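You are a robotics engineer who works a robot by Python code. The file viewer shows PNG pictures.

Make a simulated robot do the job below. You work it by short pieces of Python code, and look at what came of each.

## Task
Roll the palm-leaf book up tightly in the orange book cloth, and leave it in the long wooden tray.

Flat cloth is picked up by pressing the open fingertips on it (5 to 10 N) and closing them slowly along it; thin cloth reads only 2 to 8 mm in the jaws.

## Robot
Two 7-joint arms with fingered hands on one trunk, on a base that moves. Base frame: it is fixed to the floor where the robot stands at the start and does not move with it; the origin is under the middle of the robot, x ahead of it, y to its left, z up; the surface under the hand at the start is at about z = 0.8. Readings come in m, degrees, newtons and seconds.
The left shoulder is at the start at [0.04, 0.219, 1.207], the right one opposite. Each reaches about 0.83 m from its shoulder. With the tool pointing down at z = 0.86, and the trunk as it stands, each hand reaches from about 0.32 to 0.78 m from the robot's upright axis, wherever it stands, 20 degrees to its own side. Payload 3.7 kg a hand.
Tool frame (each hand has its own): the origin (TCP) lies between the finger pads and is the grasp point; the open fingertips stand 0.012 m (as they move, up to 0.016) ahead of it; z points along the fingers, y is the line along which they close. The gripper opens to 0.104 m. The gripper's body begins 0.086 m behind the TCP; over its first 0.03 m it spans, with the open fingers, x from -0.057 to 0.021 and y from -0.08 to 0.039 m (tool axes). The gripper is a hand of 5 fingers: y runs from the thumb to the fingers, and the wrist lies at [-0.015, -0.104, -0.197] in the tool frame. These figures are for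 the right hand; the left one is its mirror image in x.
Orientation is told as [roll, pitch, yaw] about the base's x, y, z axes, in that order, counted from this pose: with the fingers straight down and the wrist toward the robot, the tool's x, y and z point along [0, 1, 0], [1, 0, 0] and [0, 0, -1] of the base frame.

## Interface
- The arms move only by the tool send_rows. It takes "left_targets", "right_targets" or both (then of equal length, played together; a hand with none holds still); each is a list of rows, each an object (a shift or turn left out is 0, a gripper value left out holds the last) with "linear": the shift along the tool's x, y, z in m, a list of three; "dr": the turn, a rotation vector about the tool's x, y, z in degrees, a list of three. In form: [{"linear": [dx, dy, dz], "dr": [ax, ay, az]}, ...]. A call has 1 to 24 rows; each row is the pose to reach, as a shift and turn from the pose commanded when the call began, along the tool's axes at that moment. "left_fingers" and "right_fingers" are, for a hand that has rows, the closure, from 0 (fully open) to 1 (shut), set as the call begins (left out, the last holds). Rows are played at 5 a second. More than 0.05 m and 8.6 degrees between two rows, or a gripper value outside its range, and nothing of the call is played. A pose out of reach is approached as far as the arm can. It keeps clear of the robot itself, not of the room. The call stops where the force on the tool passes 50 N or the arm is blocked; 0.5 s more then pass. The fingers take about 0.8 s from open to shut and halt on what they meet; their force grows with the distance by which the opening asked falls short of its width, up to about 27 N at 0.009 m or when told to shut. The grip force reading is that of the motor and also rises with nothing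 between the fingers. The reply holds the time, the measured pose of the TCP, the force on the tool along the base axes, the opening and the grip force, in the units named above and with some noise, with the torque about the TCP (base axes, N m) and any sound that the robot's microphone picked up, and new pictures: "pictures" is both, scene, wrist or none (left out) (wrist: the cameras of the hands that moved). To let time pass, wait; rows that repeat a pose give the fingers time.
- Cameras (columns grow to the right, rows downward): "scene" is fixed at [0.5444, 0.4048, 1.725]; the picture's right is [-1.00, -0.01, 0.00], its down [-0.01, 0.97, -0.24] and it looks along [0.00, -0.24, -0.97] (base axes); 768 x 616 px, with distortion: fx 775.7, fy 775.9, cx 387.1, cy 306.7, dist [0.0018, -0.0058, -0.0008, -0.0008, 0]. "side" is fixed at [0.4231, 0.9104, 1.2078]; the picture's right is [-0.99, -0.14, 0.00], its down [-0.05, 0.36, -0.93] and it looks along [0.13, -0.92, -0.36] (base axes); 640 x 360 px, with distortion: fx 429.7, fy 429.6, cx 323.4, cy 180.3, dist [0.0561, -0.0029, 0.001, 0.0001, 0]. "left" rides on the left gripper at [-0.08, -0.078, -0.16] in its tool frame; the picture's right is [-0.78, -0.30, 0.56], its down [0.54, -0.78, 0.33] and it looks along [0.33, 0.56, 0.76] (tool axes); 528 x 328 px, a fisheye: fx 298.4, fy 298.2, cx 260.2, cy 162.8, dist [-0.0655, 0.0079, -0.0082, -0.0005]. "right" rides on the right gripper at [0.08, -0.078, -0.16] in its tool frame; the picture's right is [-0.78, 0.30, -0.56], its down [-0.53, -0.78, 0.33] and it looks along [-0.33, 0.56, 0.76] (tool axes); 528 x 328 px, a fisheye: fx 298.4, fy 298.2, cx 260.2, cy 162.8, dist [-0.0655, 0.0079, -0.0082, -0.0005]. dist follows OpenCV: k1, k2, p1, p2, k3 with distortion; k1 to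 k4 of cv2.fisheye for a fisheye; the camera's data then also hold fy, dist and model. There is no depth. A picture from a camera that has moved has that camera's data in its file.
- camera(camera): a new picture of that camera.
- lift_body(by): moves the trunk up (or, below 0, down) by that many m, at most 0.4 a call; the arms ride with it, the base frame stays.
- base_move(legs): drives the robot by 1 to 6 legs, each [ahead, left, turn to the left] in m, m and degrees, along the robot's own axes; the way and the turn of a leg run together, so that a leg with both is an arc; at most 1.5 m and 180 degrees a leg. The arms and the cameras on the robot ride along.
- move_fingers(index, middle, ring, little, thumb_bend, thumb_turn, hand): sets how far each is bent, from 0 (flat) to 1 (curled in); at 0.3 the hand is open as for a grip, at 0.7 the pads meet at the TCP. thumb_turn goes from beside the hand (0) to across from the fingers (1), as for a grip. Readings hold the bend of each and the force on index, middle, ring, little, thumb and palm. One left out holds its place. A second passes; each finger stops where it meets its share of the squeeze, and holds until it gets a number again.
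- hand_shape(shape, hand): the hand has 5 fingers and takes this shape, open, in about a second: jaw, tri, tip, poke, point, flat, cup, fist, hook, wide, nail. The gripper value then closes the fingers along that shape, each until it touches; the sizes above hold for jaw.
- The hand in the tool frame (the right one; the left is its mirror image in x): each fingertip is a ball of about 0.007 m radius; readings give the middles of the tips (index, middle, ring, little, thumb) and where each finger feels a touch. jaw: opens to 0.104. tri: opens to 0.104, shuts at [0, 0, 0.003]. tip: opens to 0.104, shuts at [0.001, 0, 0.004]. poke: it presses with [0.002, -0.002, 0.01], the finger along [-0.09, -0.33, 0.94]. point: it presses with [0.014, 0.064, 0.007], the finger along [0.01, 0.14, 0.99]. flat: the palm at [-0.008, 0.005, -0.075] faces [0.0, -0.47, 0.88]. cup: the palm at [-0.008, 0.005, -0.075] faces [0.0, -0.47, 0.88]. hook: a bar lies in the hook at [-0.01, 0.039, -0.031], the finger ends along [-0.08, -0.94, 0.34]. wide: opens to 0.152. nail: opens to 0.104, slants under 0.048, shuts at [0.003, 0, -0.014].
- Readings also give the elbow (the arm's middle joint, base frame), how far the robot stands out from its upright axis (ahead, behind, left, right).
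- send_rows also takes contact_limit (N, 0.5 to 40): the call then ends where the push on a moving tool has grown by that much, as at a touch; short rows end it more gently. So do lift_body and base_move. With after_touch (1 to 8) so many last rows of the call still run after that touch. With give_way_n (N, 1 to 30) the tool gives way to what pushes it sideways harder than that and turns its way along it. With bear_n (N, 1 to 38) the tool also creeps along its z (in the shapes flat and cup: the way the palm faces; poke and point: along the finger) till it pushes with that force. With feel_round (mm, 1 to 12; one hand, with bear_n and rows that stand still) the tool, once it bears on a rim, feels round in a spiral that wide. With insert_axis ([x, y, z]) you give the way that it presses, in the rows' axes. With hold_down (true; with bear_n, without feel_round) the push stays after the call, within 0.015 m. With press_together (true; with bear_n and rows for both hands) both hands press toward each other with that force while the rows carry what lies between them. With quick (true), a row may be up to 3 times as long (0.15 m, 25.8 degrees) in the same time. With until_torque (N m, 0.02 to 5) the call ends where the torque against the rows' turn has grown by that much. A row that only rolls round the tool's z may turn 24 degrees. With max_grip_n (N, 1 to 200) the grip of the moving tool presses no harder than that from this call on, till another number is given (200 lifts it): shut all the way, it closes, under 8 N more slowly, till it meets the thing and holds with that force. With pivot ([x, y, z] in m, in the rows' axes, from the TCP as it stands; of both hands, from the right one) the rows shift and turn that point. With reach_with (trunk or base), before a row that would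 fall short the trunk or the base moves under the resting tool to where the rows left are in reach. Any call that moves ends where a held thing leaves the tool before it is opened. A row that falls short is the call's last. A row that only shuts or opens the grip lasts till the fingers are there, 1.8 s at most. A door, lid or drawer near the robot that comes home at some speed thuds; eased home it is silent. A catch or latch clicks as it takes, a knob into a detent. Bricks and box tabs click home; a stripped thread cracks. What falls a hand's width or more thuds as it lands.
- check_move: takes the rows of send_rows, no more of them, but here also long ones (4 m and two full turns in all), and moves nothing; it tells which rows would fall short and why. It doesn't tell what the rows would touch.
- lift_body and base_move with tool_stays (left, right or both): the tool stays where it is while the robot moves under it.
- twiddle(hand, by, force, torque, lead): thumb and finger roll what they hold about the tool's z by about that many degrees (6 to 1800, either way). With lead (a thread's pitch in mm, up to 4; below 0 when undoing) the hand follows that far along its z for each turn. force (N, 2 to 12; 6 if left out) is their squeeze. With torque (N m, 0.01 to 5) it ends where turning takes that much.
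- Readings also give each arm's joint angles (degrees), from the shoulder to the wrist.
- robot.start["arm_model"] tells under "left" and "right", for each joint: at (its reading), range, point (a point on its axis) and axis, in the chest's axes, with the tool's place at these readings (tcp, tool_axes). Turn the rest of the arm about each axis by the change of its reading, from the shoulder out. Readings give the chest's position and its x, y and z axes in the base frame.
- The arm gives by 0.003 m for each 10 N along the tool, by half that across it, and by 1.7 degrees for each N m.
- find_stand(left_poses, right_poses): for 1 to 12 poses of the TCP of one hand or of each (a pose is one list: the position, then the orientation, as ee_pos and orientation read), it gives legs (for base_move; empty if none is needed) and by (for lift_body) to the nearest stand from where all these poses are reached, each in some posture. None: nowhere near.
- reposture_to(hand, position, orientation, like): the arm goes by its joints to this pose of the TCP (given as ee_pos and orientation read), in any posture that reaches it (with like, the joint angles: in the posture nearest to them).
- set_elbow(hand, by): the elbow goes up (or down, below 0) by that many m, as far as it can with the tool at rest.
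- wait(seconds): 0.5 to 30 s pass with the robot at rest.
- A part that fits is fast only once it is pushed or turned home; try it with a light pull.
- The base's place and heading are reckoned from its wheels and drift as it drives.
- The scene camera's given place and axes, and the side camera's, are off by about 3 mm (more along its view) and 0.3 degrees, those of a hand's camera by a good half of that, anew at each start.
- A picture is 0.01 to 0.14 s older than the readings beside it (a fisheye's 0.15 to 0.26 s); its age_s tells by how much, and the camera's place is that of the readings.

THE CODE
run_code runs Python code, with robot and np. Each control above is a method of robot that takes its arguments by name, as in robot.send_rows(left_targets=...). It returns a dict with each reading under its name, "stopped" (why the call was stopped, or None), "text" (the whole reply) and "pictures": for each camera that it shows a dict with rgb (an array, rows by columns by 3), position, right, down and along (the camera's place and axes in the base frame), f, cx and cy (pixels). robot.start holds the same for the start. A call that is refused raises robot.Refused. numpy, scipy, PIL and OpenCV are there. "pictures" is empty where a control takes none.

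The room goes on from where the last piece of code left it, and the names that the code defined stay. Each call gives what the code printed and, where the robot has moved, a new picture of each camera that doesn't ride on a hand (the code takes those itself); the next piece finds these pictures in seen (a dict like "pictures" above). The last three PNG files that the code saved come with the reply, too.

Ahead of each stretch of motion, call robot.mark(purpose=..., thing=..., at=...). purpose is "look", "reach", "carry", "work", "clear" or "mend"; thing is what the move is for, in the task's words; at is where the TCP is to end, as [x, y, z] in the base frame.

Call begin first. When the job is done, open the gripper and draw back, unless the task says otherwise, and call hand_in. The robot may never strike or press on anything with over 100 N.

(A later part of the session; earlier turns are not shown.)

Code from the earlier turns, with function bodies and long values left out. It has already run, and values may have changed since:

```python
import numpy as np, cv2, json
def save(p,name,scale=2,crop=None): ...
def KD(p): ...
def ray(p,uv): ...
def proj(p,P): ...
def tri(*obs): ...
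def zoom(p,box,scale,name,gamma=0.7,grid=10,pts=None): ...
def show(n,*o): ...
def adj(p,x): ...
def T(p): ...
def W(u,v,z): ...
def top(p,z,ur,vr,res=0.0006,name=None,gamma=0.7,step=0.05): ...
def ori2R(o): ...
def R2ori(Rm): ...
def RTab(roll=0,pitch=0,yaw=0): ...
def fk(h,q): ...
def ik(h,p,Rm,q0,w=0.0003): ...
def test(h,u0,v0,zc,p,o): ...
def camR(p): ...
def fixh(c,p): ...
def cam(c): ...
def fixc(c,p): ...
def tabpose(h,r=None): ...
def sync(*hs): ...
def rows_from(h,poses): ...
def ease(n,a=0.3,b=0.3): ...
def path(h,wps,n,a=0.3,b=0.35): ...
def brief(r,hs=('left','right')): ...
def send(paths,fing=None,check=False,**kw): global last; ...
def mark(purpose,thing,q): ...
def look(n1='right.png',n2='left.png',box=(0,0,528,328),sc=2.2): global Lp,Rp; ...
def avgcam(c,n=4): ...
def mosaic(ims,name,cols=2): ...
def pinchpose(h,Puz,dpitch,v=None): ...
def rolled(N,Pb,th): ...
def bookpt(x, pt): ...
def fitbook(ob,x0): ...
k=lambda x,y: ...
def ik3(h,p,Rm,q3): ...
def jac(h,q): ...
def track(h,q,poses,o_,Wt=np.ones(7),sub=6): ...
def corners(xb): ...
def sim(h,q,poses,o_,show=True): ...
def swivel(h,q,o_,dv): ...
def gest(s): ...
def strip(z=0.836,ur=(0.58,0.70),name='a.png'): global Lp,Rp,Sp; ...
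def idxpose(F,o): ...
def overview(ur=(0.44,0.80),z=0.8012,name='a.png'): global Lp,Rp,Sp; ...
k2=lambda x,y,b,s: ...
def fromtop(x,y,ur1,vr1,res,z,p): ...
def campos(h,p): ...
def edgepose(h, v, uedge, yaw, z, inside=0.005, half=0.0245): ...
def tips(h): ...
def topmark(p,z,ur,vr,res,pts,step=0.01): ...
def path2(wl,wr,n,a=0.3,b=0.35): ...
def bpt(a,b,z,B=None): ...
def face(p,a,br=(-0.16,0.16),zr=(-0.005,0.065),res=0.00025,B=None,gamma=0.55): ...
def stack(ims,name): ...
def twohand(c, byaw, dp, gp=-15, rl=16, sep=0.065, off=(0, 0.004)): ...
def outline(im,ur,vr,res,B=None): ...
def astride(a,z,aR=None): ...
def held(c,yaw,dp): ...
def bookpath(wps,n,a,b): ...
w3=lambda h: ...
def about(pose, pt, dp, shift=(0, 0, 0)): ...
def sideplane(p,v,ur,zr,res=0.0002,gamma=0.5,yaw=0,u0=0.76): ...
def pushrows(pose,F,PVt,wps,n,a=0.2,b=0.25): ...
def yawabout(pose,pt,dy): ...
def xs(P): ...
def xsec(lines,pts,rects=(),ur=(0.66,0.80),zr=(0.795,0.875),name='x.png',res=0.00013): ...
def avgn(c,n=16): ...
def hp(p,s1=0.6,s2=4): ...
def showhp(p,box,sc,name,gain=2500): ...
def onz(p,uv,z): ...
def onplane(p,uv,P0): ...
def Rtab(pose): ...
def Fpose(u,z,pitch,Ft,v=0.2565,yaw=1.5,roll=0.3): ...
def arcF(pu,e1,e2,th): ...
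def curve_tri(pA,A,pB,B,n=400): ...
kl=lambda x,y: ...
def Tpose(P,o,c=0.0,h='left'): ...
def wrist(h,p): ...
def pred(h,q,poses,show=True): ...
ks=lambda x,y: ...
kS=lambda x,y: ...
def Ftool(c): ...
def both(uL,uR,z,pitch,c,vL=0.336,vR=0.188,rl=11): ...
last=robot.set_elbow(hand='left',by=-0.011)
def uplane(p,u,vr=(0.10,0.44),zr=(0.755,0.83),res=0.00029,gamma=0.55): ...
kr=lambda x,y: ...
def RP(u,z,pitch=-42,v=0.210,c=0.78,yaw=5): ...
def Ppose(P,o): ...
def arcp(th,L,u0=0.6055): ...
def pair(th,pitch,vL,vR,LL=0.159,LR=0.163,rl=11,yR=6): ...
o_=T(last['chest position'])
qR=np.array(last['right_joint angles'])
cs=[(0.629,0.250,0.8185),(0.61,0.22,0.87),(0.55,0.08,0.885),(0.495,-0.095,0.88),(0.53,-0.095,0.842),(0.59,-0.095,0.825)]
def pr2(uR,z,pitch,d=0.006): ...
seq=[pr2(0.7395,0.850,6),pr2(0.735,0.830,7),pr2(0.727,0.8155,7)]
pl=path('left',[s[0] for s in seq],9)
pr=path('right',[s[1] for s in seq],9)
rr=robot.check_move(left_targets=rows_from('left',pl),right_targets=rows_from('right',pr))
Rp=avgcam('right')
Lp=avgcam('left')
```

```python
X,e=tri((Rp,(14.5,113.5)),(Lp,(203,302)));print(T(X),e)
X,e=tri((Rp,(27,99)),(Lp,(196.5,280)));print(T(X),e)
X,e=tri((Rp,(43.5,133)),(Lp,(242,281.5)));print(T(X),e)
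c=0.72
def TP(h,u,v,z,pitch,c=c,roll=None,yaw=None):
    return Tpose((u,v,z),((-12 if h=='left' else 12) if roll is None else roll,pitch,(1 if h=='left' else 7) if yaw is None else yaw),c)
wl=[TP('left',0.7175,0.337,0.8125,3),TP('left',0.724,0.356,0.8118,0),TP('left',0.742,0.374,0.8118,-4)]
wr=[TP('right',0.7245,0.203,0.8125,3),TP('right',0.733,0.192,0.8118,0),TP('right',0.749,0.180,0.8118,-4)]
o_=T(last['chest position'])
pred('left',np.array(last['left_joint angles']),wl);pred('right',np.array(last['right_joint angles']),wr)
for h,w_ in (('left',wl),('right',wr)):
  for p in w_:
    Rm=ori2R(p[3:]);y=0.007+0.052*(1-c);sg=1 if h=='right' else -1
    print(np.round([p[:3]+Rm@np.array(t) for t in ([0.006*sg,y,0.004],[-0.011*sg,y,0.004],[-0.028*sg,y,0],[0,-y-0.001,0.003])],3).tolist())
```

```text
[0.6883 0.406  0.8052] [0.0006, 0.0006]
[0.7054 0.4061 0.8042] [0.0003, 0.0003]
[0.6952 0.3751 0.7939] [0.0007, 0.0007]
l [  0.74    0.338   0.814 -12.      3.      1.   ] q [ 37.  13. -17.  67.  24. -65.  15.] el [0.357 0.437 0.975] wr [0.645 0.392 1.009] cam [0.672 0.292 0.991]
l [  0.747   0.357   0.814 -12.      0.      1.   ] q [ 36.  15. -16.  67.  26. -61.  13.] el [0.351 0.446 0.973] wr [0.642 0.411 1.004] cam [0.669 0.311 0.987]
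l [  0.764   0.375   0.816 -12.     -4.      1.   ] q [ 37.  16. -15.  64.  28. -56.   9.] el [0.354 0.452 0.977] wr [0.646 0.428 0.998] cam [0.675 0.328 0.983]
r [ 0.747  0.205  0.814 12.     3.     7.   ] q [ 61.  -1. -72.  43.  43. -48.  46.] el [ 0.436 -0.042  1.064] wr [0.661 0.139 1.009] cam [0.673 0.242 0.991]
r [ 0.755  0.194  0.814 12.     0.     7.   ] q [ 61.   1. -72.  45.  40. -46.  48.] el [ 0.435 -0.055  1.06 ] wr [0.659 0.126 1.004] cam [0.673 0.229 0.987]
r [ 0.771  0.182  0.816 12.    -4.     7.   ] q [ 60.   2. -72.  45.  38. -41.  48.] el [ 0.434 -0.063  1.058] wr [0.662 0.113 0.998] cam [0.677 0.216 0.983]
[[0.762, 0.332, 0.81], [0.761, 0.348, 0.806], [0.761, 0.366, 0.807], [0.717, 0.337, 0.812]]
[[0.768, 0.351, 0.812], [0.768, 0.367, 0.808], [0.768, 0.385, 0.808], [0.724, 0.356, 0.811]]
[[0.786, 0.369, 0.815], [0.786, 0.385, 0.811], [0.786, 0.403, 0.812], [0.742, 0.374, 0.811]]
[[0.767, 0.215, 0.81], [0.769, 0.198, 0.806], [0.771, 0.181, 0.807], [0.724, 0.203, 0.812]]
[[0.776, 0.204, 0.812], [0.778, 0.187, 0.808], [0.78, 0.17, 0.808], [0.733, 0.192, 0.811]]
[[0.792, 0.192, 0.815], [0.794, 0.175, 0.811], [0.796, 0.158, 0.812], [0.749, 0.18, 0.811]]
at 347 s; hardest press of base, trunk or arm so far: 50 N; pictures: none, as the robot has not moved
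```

```python
c=0.75
wl=[TP('left',0.718,0.336,0.8135,0,c),TP('left',0.723,0.358,0.8125,-4,c),TP('left',0.736,0.382,0.8125,-7,c),TP('left',0.742,0.392,0.826,-9,c),TP('left',0.725,0.405,0.868,-14,c)]
wr=[TP('right',0.7255,0.203,0.8135,0,c),TP('right',0.731,0.186,0.8125,-4,c),TP('right',0.744,0.168,0.8125,-7,c),TP('right',0.750,0.163,0.826,-9,c),TP('right',0.728,0.170,0.868,-10,c,roll=6,yaw=4)]
pl=path('left',wl,15,a=0.3,b=0.2);pr=path('right',wr,15,a=0.3,b=0.2)
print(min(float(np.linalg.norm(campos('left',a)-campos('right',b))) for a,b in zip(pl,pr)))
rr=robot.check_move(left_targets=rows_from('left',pl),right_targets=rows_from('right',pr));print(rr['text'][:60])
if rr['text'].startswith('every row'):
    mark('work','orange book cloth',wl[-1])
    send({'left':pl,'right':pr},{'left':c,'right':c})
    look()
    S=avgcam('scene')
    top(S,0.815,(0.56,0.78),(0.09,0.42),res=0.0003,name='a.png',step=0.01,gamma=0.55)
```

```text
0.04315014505868379
every row is in reach
left fingertips at the last pose, as n
t 350.0 stopped None
left pose [  0.7454   0.4065   0.875  -12.3    -13.8      1.2   ] F [-0.6 -0.8  0. ] w 0.0257 gf 0.1 ff [0.0, 0.0, 0.0, 0.0, 0.0, 0.0] 
   q [28.2, 22.9, -10.2, 83.8, 29.4, -56.2, 11.3] elbow [0.311 0.488 0.962]
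right pose [ 0.7491  0.1721  0.8736  5.7    -9.6     4.    ] F [-0.1  0.8  0.4] w 0.0278 gf 0.1 ff [0.0, 0.0, 0.0, 0.0, 0.0, 0.0] 
   q [61.2, 9.2, -73.4, 68.7, 22.3, -58.1, 63.4] elbow [ 0.432 -0.104  1.06 ]
["left joints allow a turn about the tool's z of: [90.0, -130.0]", "right joints allow a turn about the tool's z of: [60.0, -40.0]", 'hardest press of base, trunk or arm so far: 50 N', 'stops so far: 1']
at 350 s; hardest press of base, trunk or arm so far: 50 N; pictures: scene, side, right.png, left.png, a.png
```

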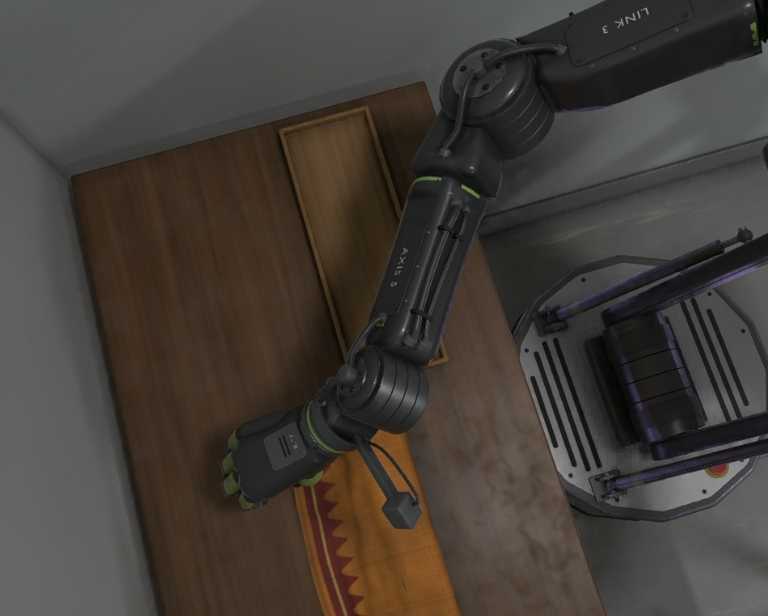

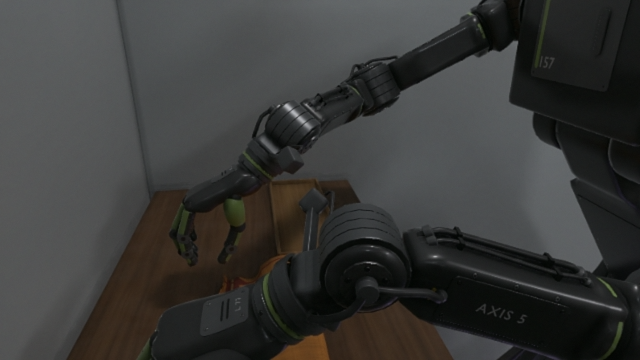

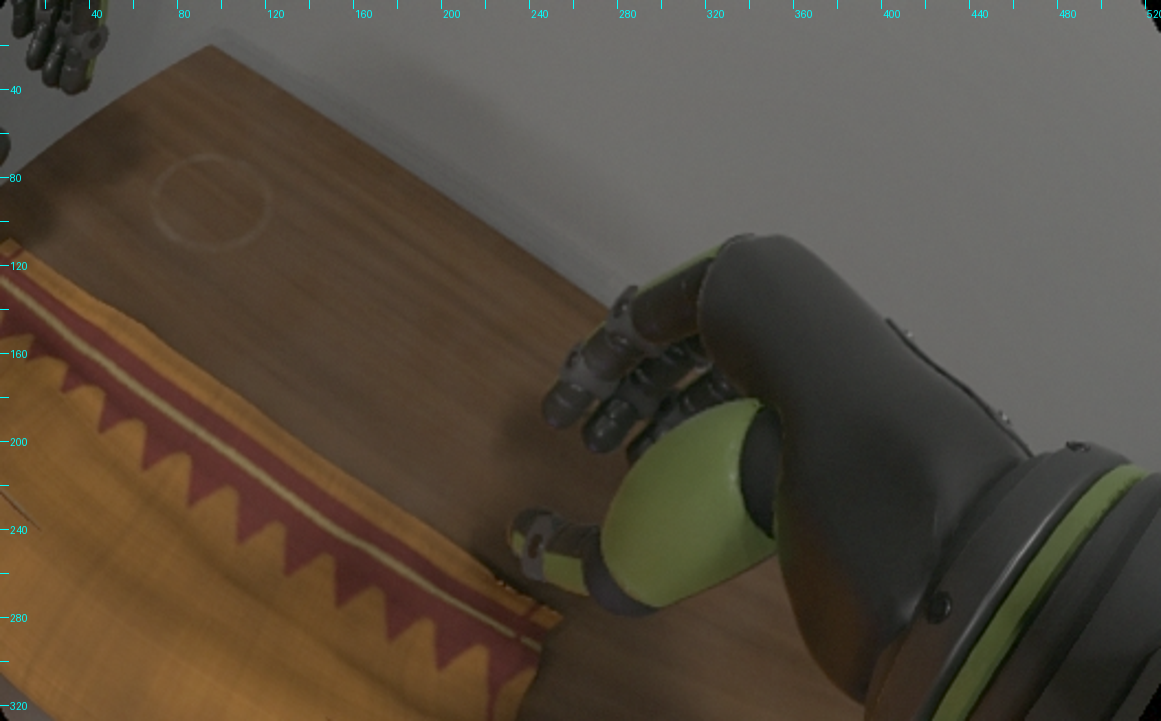

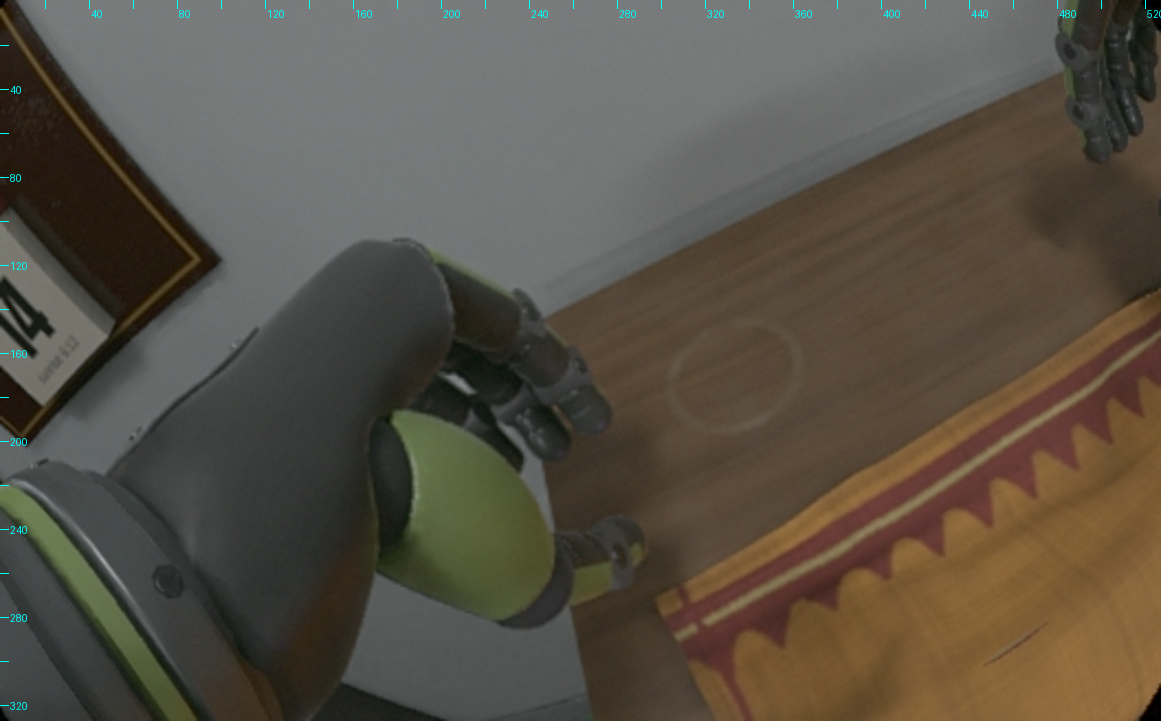

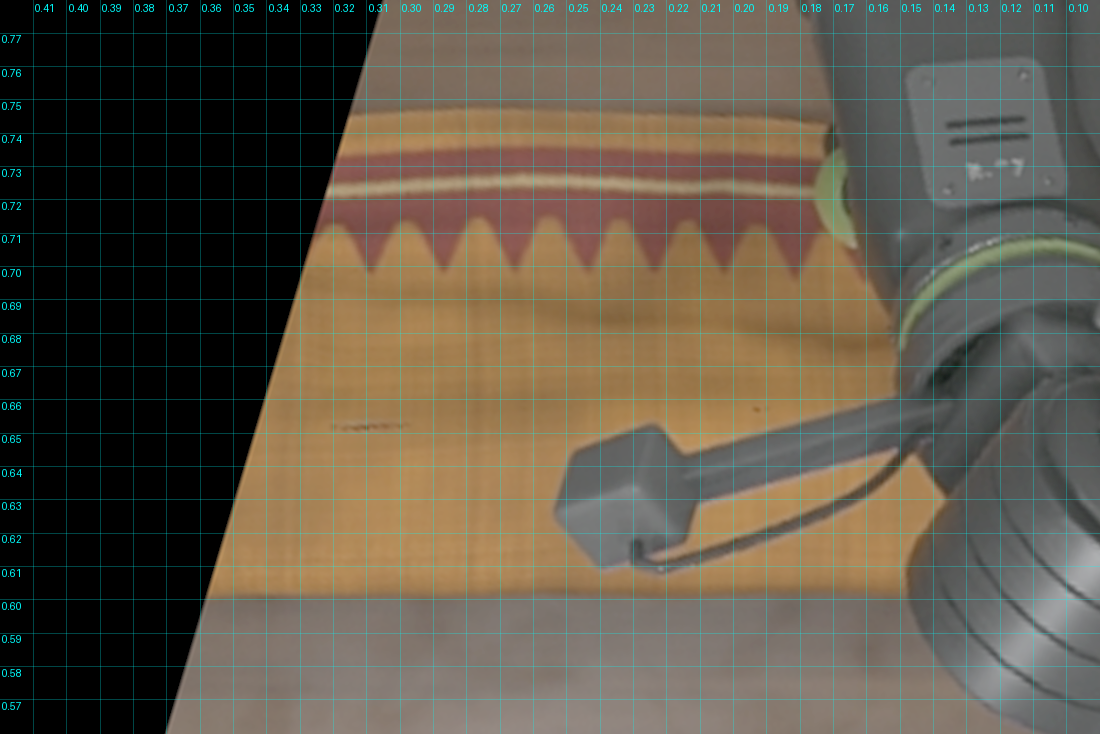

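```python
o_=T(last['chest position'])
wl=[np.array([0.64,0.415,0.895,-6,-22,0]),np.array([0.52,0.415,0.895,-2,-31,0]),np.array([0.465,0.412,0.885,0,-35,0])]
HOV=np.array([0.6285,0.2555,0.868,-6,-3,0])
wr=[np.array([0.69,0.205,0.885,0,-6,2]),HOV]
pl=path('left',wl,14,a=0.25,b=0.35);pr=path('right',wr,14,a=0.5,b=0.35)
qL=pred('left',np.array(last['left_joint angles']),wl);qR=pred('right',np.array(last['right_joint angles']),wr)
def seg(a,b,n=12): return [a+(b-a)*t for t in np.linspace(0,1,n)]
tl=track('left',np.array(last['left_joint angles']),pl,o_);tr=track('right',np.array(last['right_joint angles']),pr,o_)
for a,b,(q1,e1),(q2,e2) in zip(pl,pr,tl,tr):
    Lb=np.array(seg(a[:3],wrist('left',a))+seg(wrist('left',a),e1));Rb_=np.array(seg(b[:3],wrist('right',b))+seg(wrist('right',b),e2))
    cl,cr=campos('left',a),campos('right',b)
    print(round(float(np.linalg.norm(cl-cr)),3),round(float(np.linalg.norm(Lb-cr,axis=1).min()),3),round(float(np.linalg.norm(Rb_-cl,axis=1).min()),3),np.round(e1,3))
rr=robot.check_move(left_targets=rows_from('left',pl),right_targets=rows_from('right',pr));print(rr['text'][:60])
```

```text
l [  0.64    0.415   0.895  -6.    -22.      0.   ] q [  6.  27.  -4. 113.  20. -56.  17.] el [0.203 0.514 0.933] wr [0.471 0.451 1.036] cam [0.505 0.352 1.021]
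l [  0.52    0.415   0.895  -2.    -31.      0.   ] q [-25.  23.   4. 134.   7. -41.  19.] el [0.051 0.496 0.939] wr [0.33  0.437 1.01 ] cam [0.369 0.341 0.994]
l [  0.465   0.412   0.885   0.    -35.      0.   ] q [-40.  16.   6. 138.   0. -27.  17.] el [-0.024  0.462  0.965] wr [0.267 0.427 0.987] cam [0.309 0.332 0.971]
r [ 0.69   0.205  0.885  0.    -6.     2.   ] q [ 61.   5. -76.  76.  20. -76.  69.] el [ 0.435 -0.077  1.063] wr [0.567 0.186 1.07 ] cam [0.593 0.282 1.036]
r [ 0.628  0.256  0.868 -6.    -3.     0.   ] q [ 60.  -5. -80.  74.  17. -88.  74.] el [ 0.427 -0.019  1.055] wr [0.514 0.261 1.06 ] cam [0.543 0.352 1.014]
0.132 0.218 0.223 [0.31  0.488 0.962]
0.131 0.215 0.222 [0.297 0.493 0.956]
0.132 0.21 0.22 [0.274 0.5   0.948]
0.135 0.204 0.218 [0.247 0.508 0.941]
0.14 0.197 0.214 [0.217 0.512 0.935]
0.146 0.19 0.209 [0.185 0.513 0.93 ]
0.155 0.183 0.206 [0.152 0.511 0.927]
0.168 0.177 0.206 [0.116 0.507 0.928]
0.184 0.171 0.209 [0.08  0.501 0.932]
0.201 0.166 0.215 [0.043 0.491 0.939]
0.218 0.163 0.223 [0.011 0.478 0.949]
0.23 0.162 0.229 [-0.011  0.467  0.958]
0.237 0.163 0.233 [-0.022  0.461  0.963]
0.238 0.163 0.234 [-0.025  0.46   0.964]
every row is in reach
left fingertips at the last pose, as n
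at 350 s; hardest press of base, trunk or arm so far: 50 N; pictures: scene, side
```

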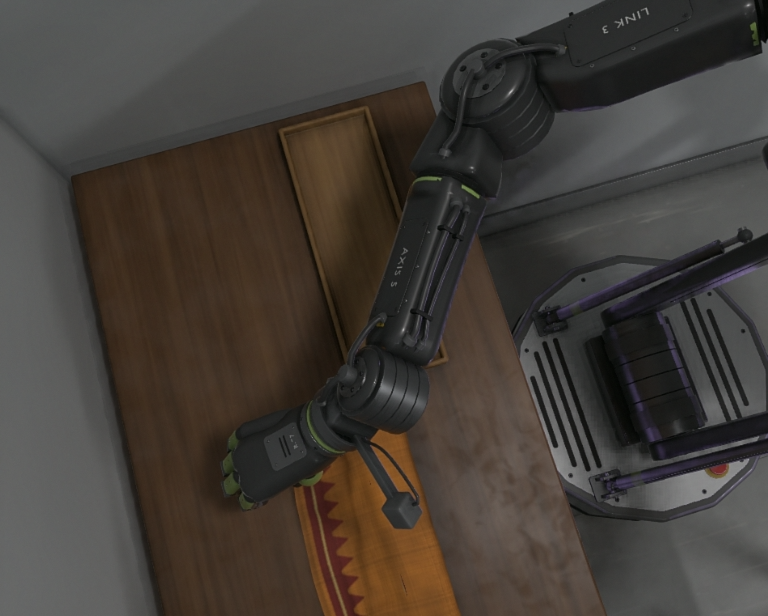

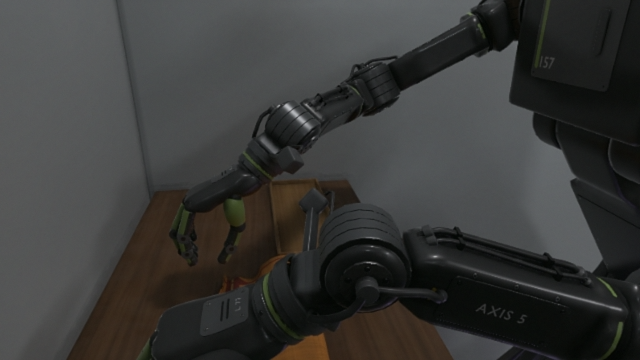

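```python
wl=[np.array([0.64,0.390,0.895,-4,-22,0]),np.array([0.52,0.392,0.895,0,-31,0]),np.array([0.465,0.40,0.885,0,-35,0])]
pl=path('left',wl,14,a=0.25,b=0.35)
tl=track('left',np.array(last['left_joint angles']),pl,o_);print(max(e[1] for q,e in tl),min(float(np.linalg.norm(campos('left',a)-campos('right',b))) for a,b in zip(pl,pr)))
mark('reach','palm-leaf book in the orange book cloth',HOV)
send({'left':pl,'right':pr},{'left':0.5,'right':0.40})
look()
S=avgcam('scene')
top(S,0.825,(0.56,0.78),(0.09,0.42),res=0.0003,name='a.png',step=0.01,gamma=0.55)
```

```text
0.49541971487233616 0.1142859893187302
t 353.1 stopped None
left pose [  0.4651   0.4007   0.8863  -0.1    -34.4     -0.    ] F [-1.1  0.6  0.7] w 0.0501 gf 0.1 ff [0.0, 0.0, 0.0, 0.1, 0.0, 0.0] 
   q [-39.6, 18.1, 3.3, 139.4, -7.6, -29.6, 25.0] elbow [-0.024  0.472  0.966]
right pose [ 0.6286  0.2549  0.8678 -6.3    -2.7     0.2   ] F [-0.2 -0.7 -0.4] w 0.0609 gf 0.0 ff [0.1, 0.0, 0.0, 0.1, 0.1, 0.0] 
   q [65.8, -5.1, -87.5, 73.9, 25.3, -85.5, 78.6] elbow [ 0.436 -0.021  1.081]
["left joints allow a turn about the tool's z of: [140.0, -20.0]", "right joints allow a turn about the tool's z of: [40.0, -120.0]", 'hardest press of base, trunk or arm so far: 50 N', 'stops so far: 1']
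at 353 s; hardest press of base, trunk or arm so far: 50 N; pictures: scene, side, right.png, left.png, a.png
```

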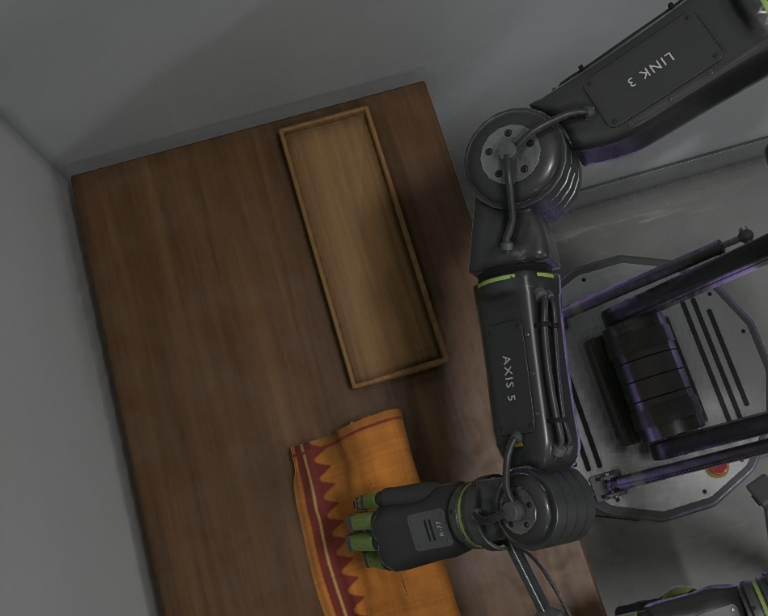

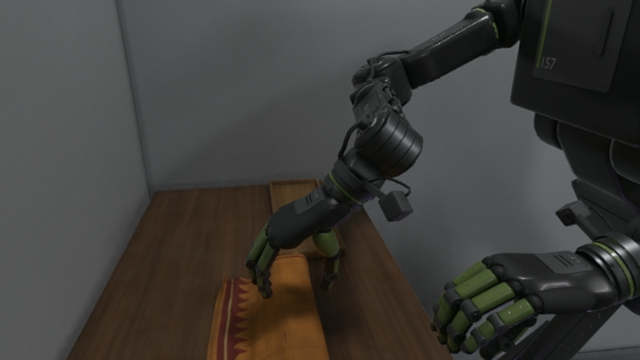

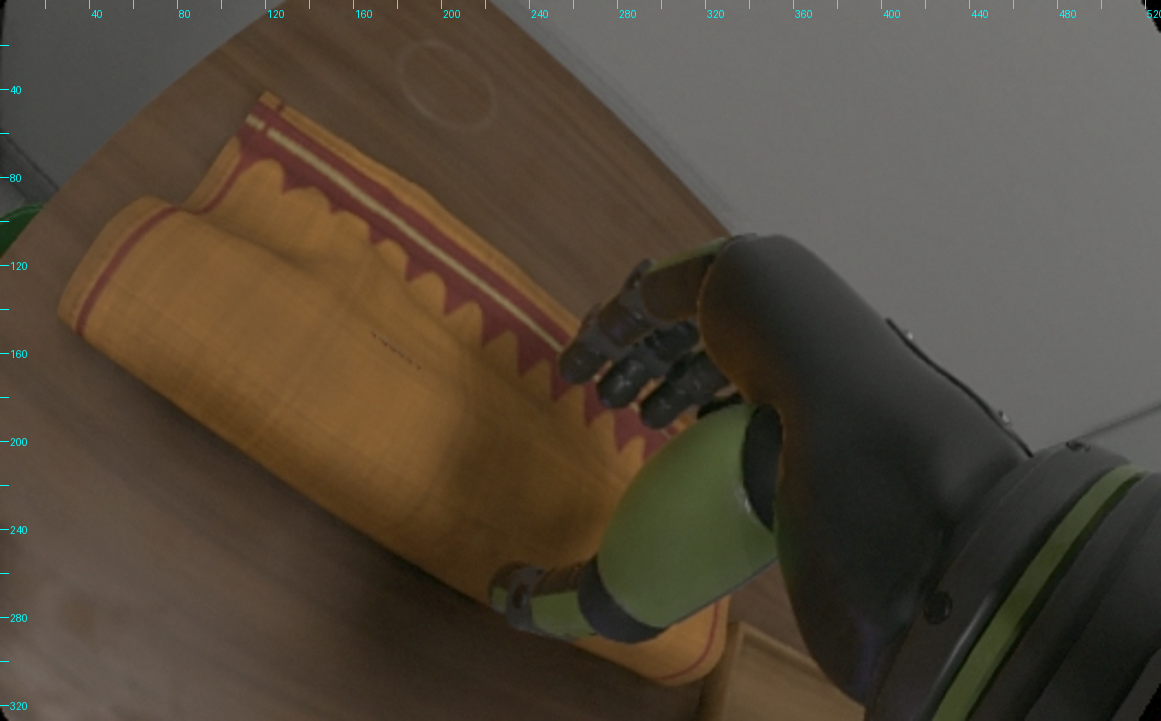

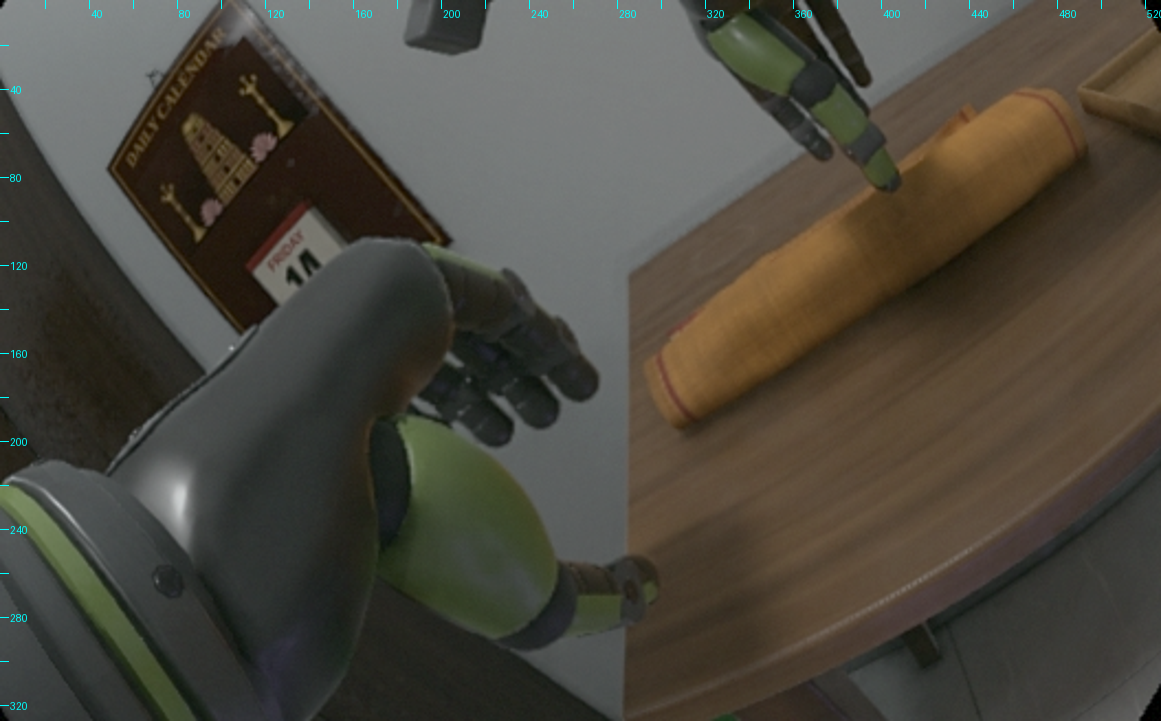

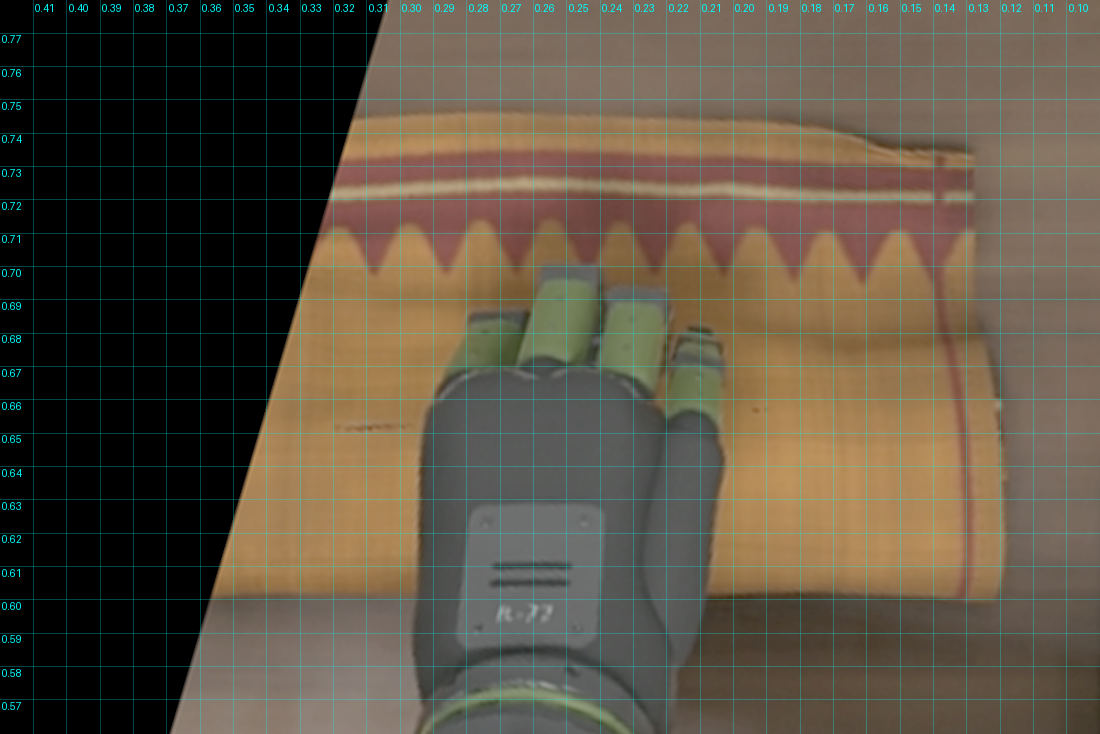

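```python
mark('reach','palm-leaf book in the orange book cloth',HOV)
last=robot.set_elbow(hand='right',by=-0.12)
brief(last,['right'])
o_=T(last['chest position'])
cs=[(0.6285,0.2555,0.8265),(0.61,0.22,0.88),(0.55,0.08,0.893),(0.50,-0.09,0.89),(0.53,-0.09,0.85),(0.57,-0.09,0.832)]
pred('right',np.array(last['right_joint angles']),[np.r_[c_,-6,-3,0] for c_ in cs])
```

```text
t 354.5 stopped None
right pose [ 0.6297  0.2547  0.869  -6.3    -2.6     0.2   ] F [-0.8  0.4  1.4] w 0.0609 gf 0.1 ff [0.1, 0.0, 0.0, 0.1, 0.0, 0.1] 
   q [43.5, -12.2, -57.3, 73.9, -5.9, -89.8, 53.9] elbow [0.369 0.012 0.995]
['right hand out of reach, approached as far as the arm can: row 1', 'hardest press of base, trunk or arm so far: 50 N', 'stops so far: 1']
r [ 0.628  0.256  0.826 -6.    -3.     0.   ] q [ 41. -12. -59.  69.  -8. -84.  57.] el [0.361 0.013 0.984] wr [0.514 0.261 1.018] cam [0.543 0.352 0.973]
r [ 0.61  0.22  0.88 -6.   -3.    0.  ] q [ 40.  -6. -57.  86.  -6. -95.  53.] el [ 0.364 -0.02   0.978] wr [0.496 0.226 1.072] cam [0.524 0.316 1.026]
r [ 0.55   0.08   0.893 -6.    -3.     0.   ] q [  30.   17.  -50.  119.   -0. -103.   49.] el [ 0.317 -0.146  0.95 ] wr [0.436 0.086 1.085] cam [0.464 0.176 1.039]
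r [ 0.5  -0.09  0.89 -6.   -3.    0.  ] q [ 11.  50. -30. 136.  17. -86.  48.] el [ 0.208 -0.305  1.006] wr [ 0.386 -0.084  1.082] cam [0.414 0.006 1.036]
r [ 0.53 -0.09  0.85 -6.   -3.    0.  ] q [ 11.  47. -33. 126.  13. -79.  46.] el [ 0.213 -0.291  0.992] wr [ 0.416 -0.084  1.042] cam [0.444 0.006 0.996]
r [ 0.57  -0.09   0.832 -6.    -3.     0.   ] q [ 16.  43. -35. 116.  14. -75.  43.] el [ 0.235 -0.274  0.982] wr [ 0.456 -0.084  1.024] cam [0.484 0.006 0.978]
at 354 s; hardest press of base, trunk or arm so far: 50 N; pictures: scene, side
```

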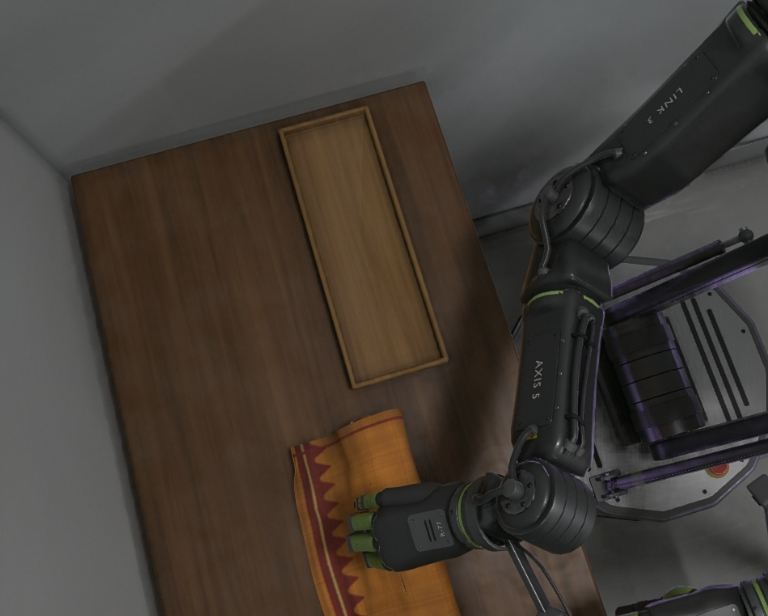

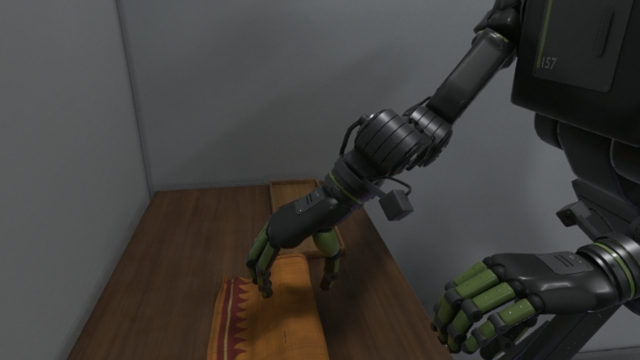

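```python
print(tips('right'))
G=np.array([0.6285,0.2555,0.8265,-6,-3,0])
pr=path('right',[G],8)
mark('reach','palm-leaf book in the orange book cloth',G)
send({'right':pr},contact_limit=8)
print(tips('right'))
look()
S=avgcam('scene')
top(S,0.825,(0.56,0.78),(0.09,0.42),res=0.0003,name='a.png',step=0.01,gamma=0.55)
```

```text
[[0.6685 0.261  0.8668]
 [0.6679 0.2435 0.8682]
 [0.6677 0.2263 0.8739]
 [0.6702 0.2131 0.8873]
 [0.5912 0.2546 0.8639]]
t 356.9 stopped None
right pose [ 0.6281  0.2552  0.8273 -6.3    -2.7     0.2   ] F [ 0.4  0.7 -0.3] w 0.0609 gf 0.0 ff [0.1, 0.0, 0.0, 0.1, 0.0, 0.0] 
   q [49.0, -8.4, -70.7, 69.3, 4.2, -84.3, 65.6] elbow [ 0.39  -0.006  1.01 ]
["right joints allow a turn about the tool's z of: [20.0, -110.0]", 'hardest press of base, trunk or arm so far: 50 N', 'stops so far: 1']
[[0.6668 0.2615 0.8251]
 [0.6662 0.244  0.8265]
 [0.666  0.2268 0.8322]
 [0.6685 0.2136 0.8457]
 [0.5896 0.2551 0.8222]]
at 357 s; hardest press of base, trunk or arm so far: 50 N; pictures: scene, side, right.png, left.png, a.png
```

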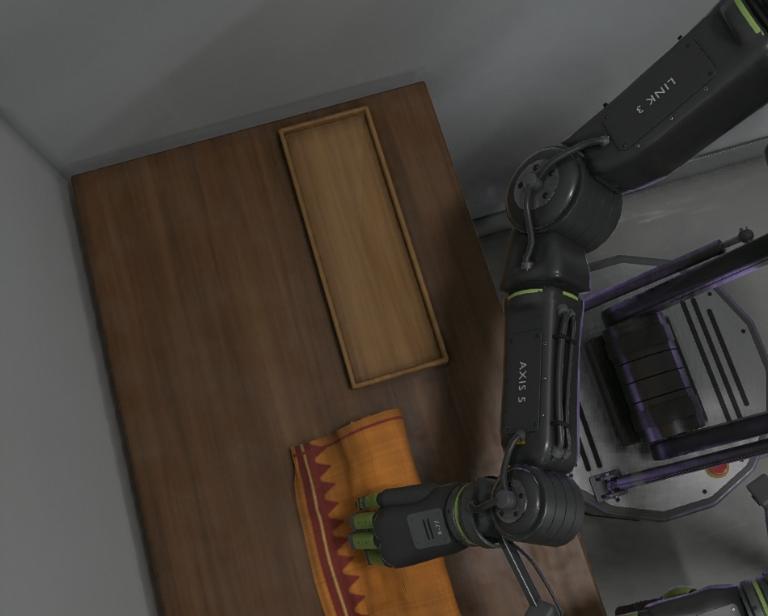

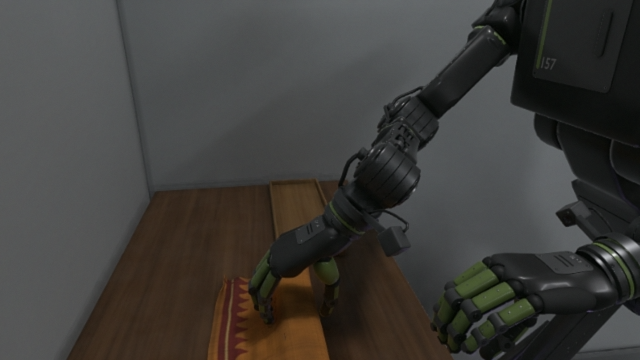

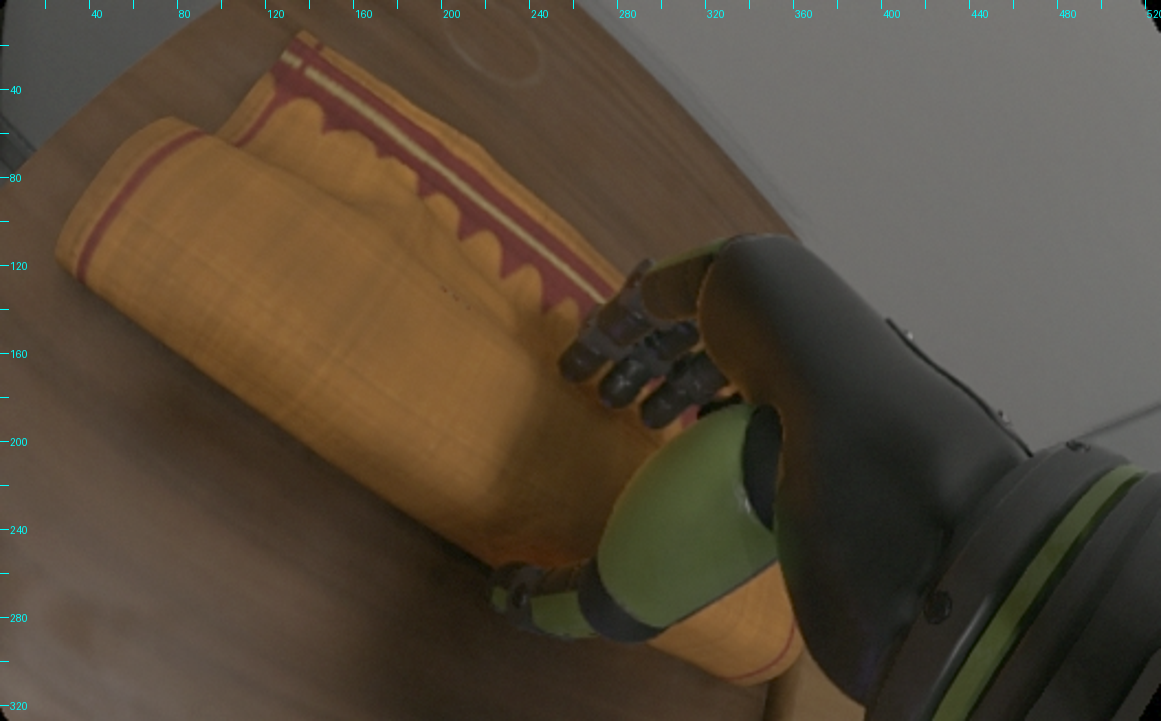

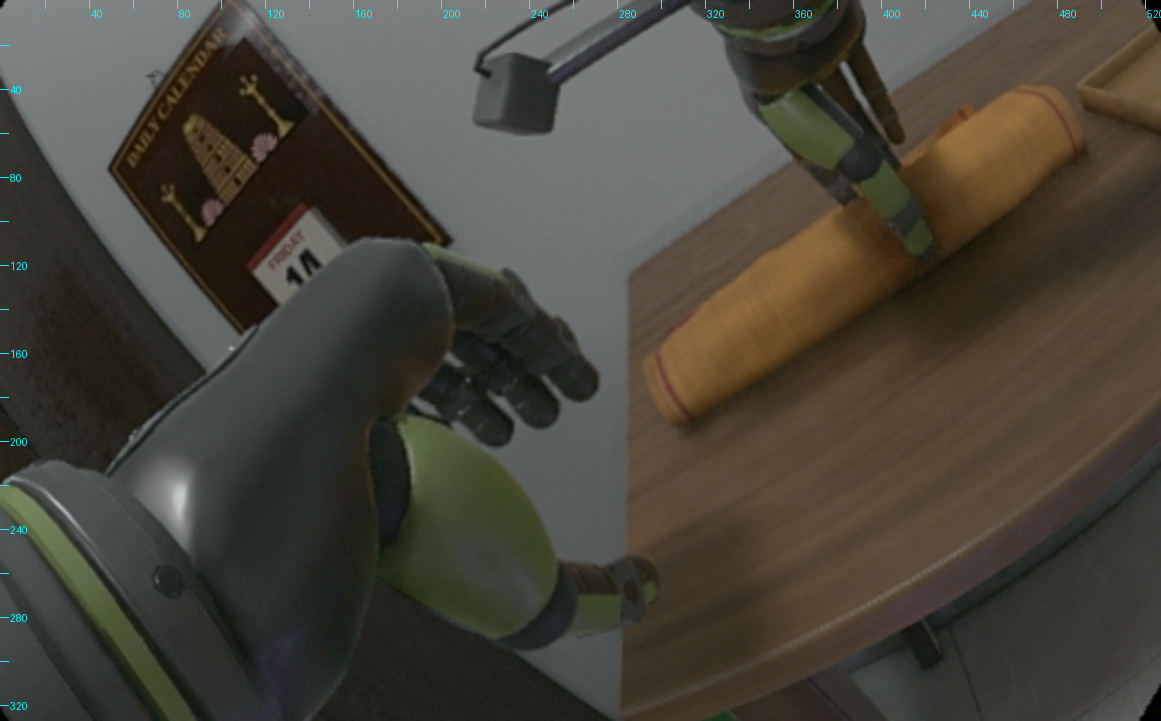

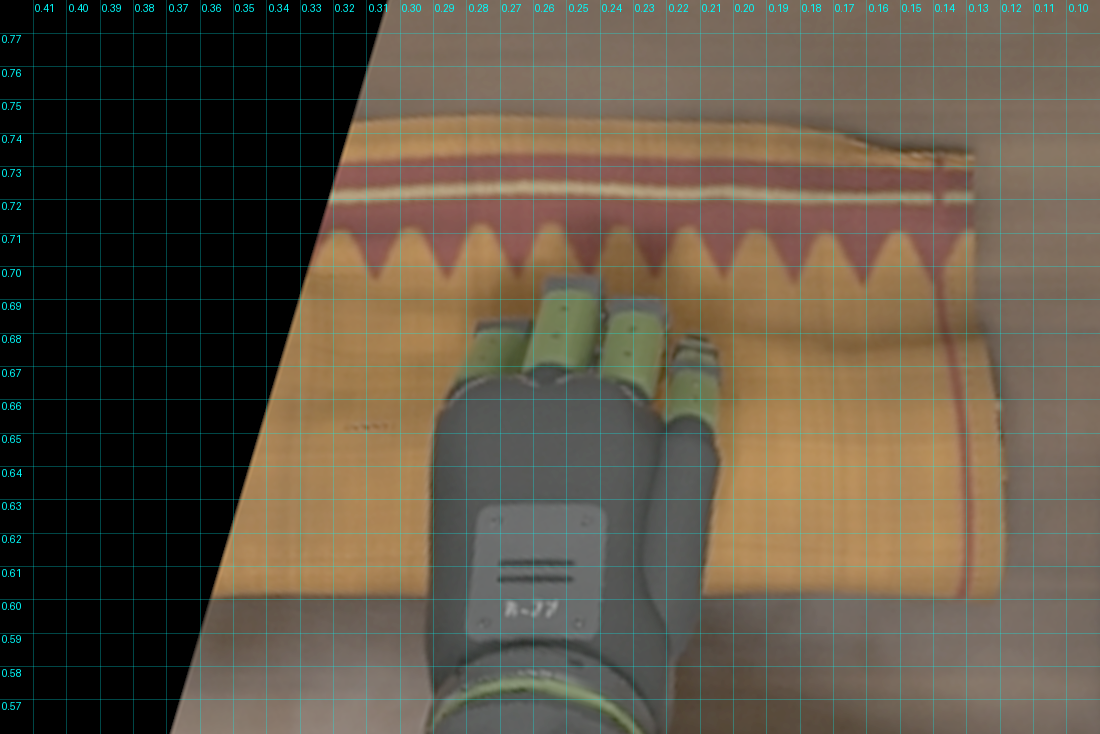

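```python
G2=np.array([0.6283,0.2555,0.825,-2,-1,0])
pr=np.vstack([path('right',[G2],3),[G2]*4])
mark('reach','palm-leaf book in the orange book cloth',G2)
send({'right':pr},{'right':0.62},max_grip_n=16)
print(tips('right'),last.get('right_touch'))
look()
S=avgcam('scene')
top(S,0.825,(0.56,0.78),(0.09,0.42),res=0.0003,name='a.png',step=0.01,gamma=0.55)
```

```text
t 359.4 stopped None
right pose [ 0.6284  0.2565  0.8249 -2.3    -0.6     0.2   ] F [-1.2  1.   0.6] w 0.0435 gf 11.7 ff [0.0, 0.1, 0.0, 0.1, 0.1, 0.0] 
   q [51.5, -5.7, -73.1, 70.6, 11.3, -81.6, 69.0] elbow [ 0.4   -0.018  1.016]
["right joints allow a turn about the tool's z of: [30.0, -110.0]", 'hardest press of base, trunk or arm so far: 50 N', 'stops so far: 1']
[[0.6567 0.2619 0.8213]
 [0.6572 0.2457 0.8219]
 [0.6557 0.2287 0.8259]
 [0.6521 0.2144 0.8377]
 [0.5966 0.2567 0.8224]] None
at 362 s; hardest press of base, trunk or arm so far: 50 N; pictures: scene, side, right.png, left.png, a.png
```

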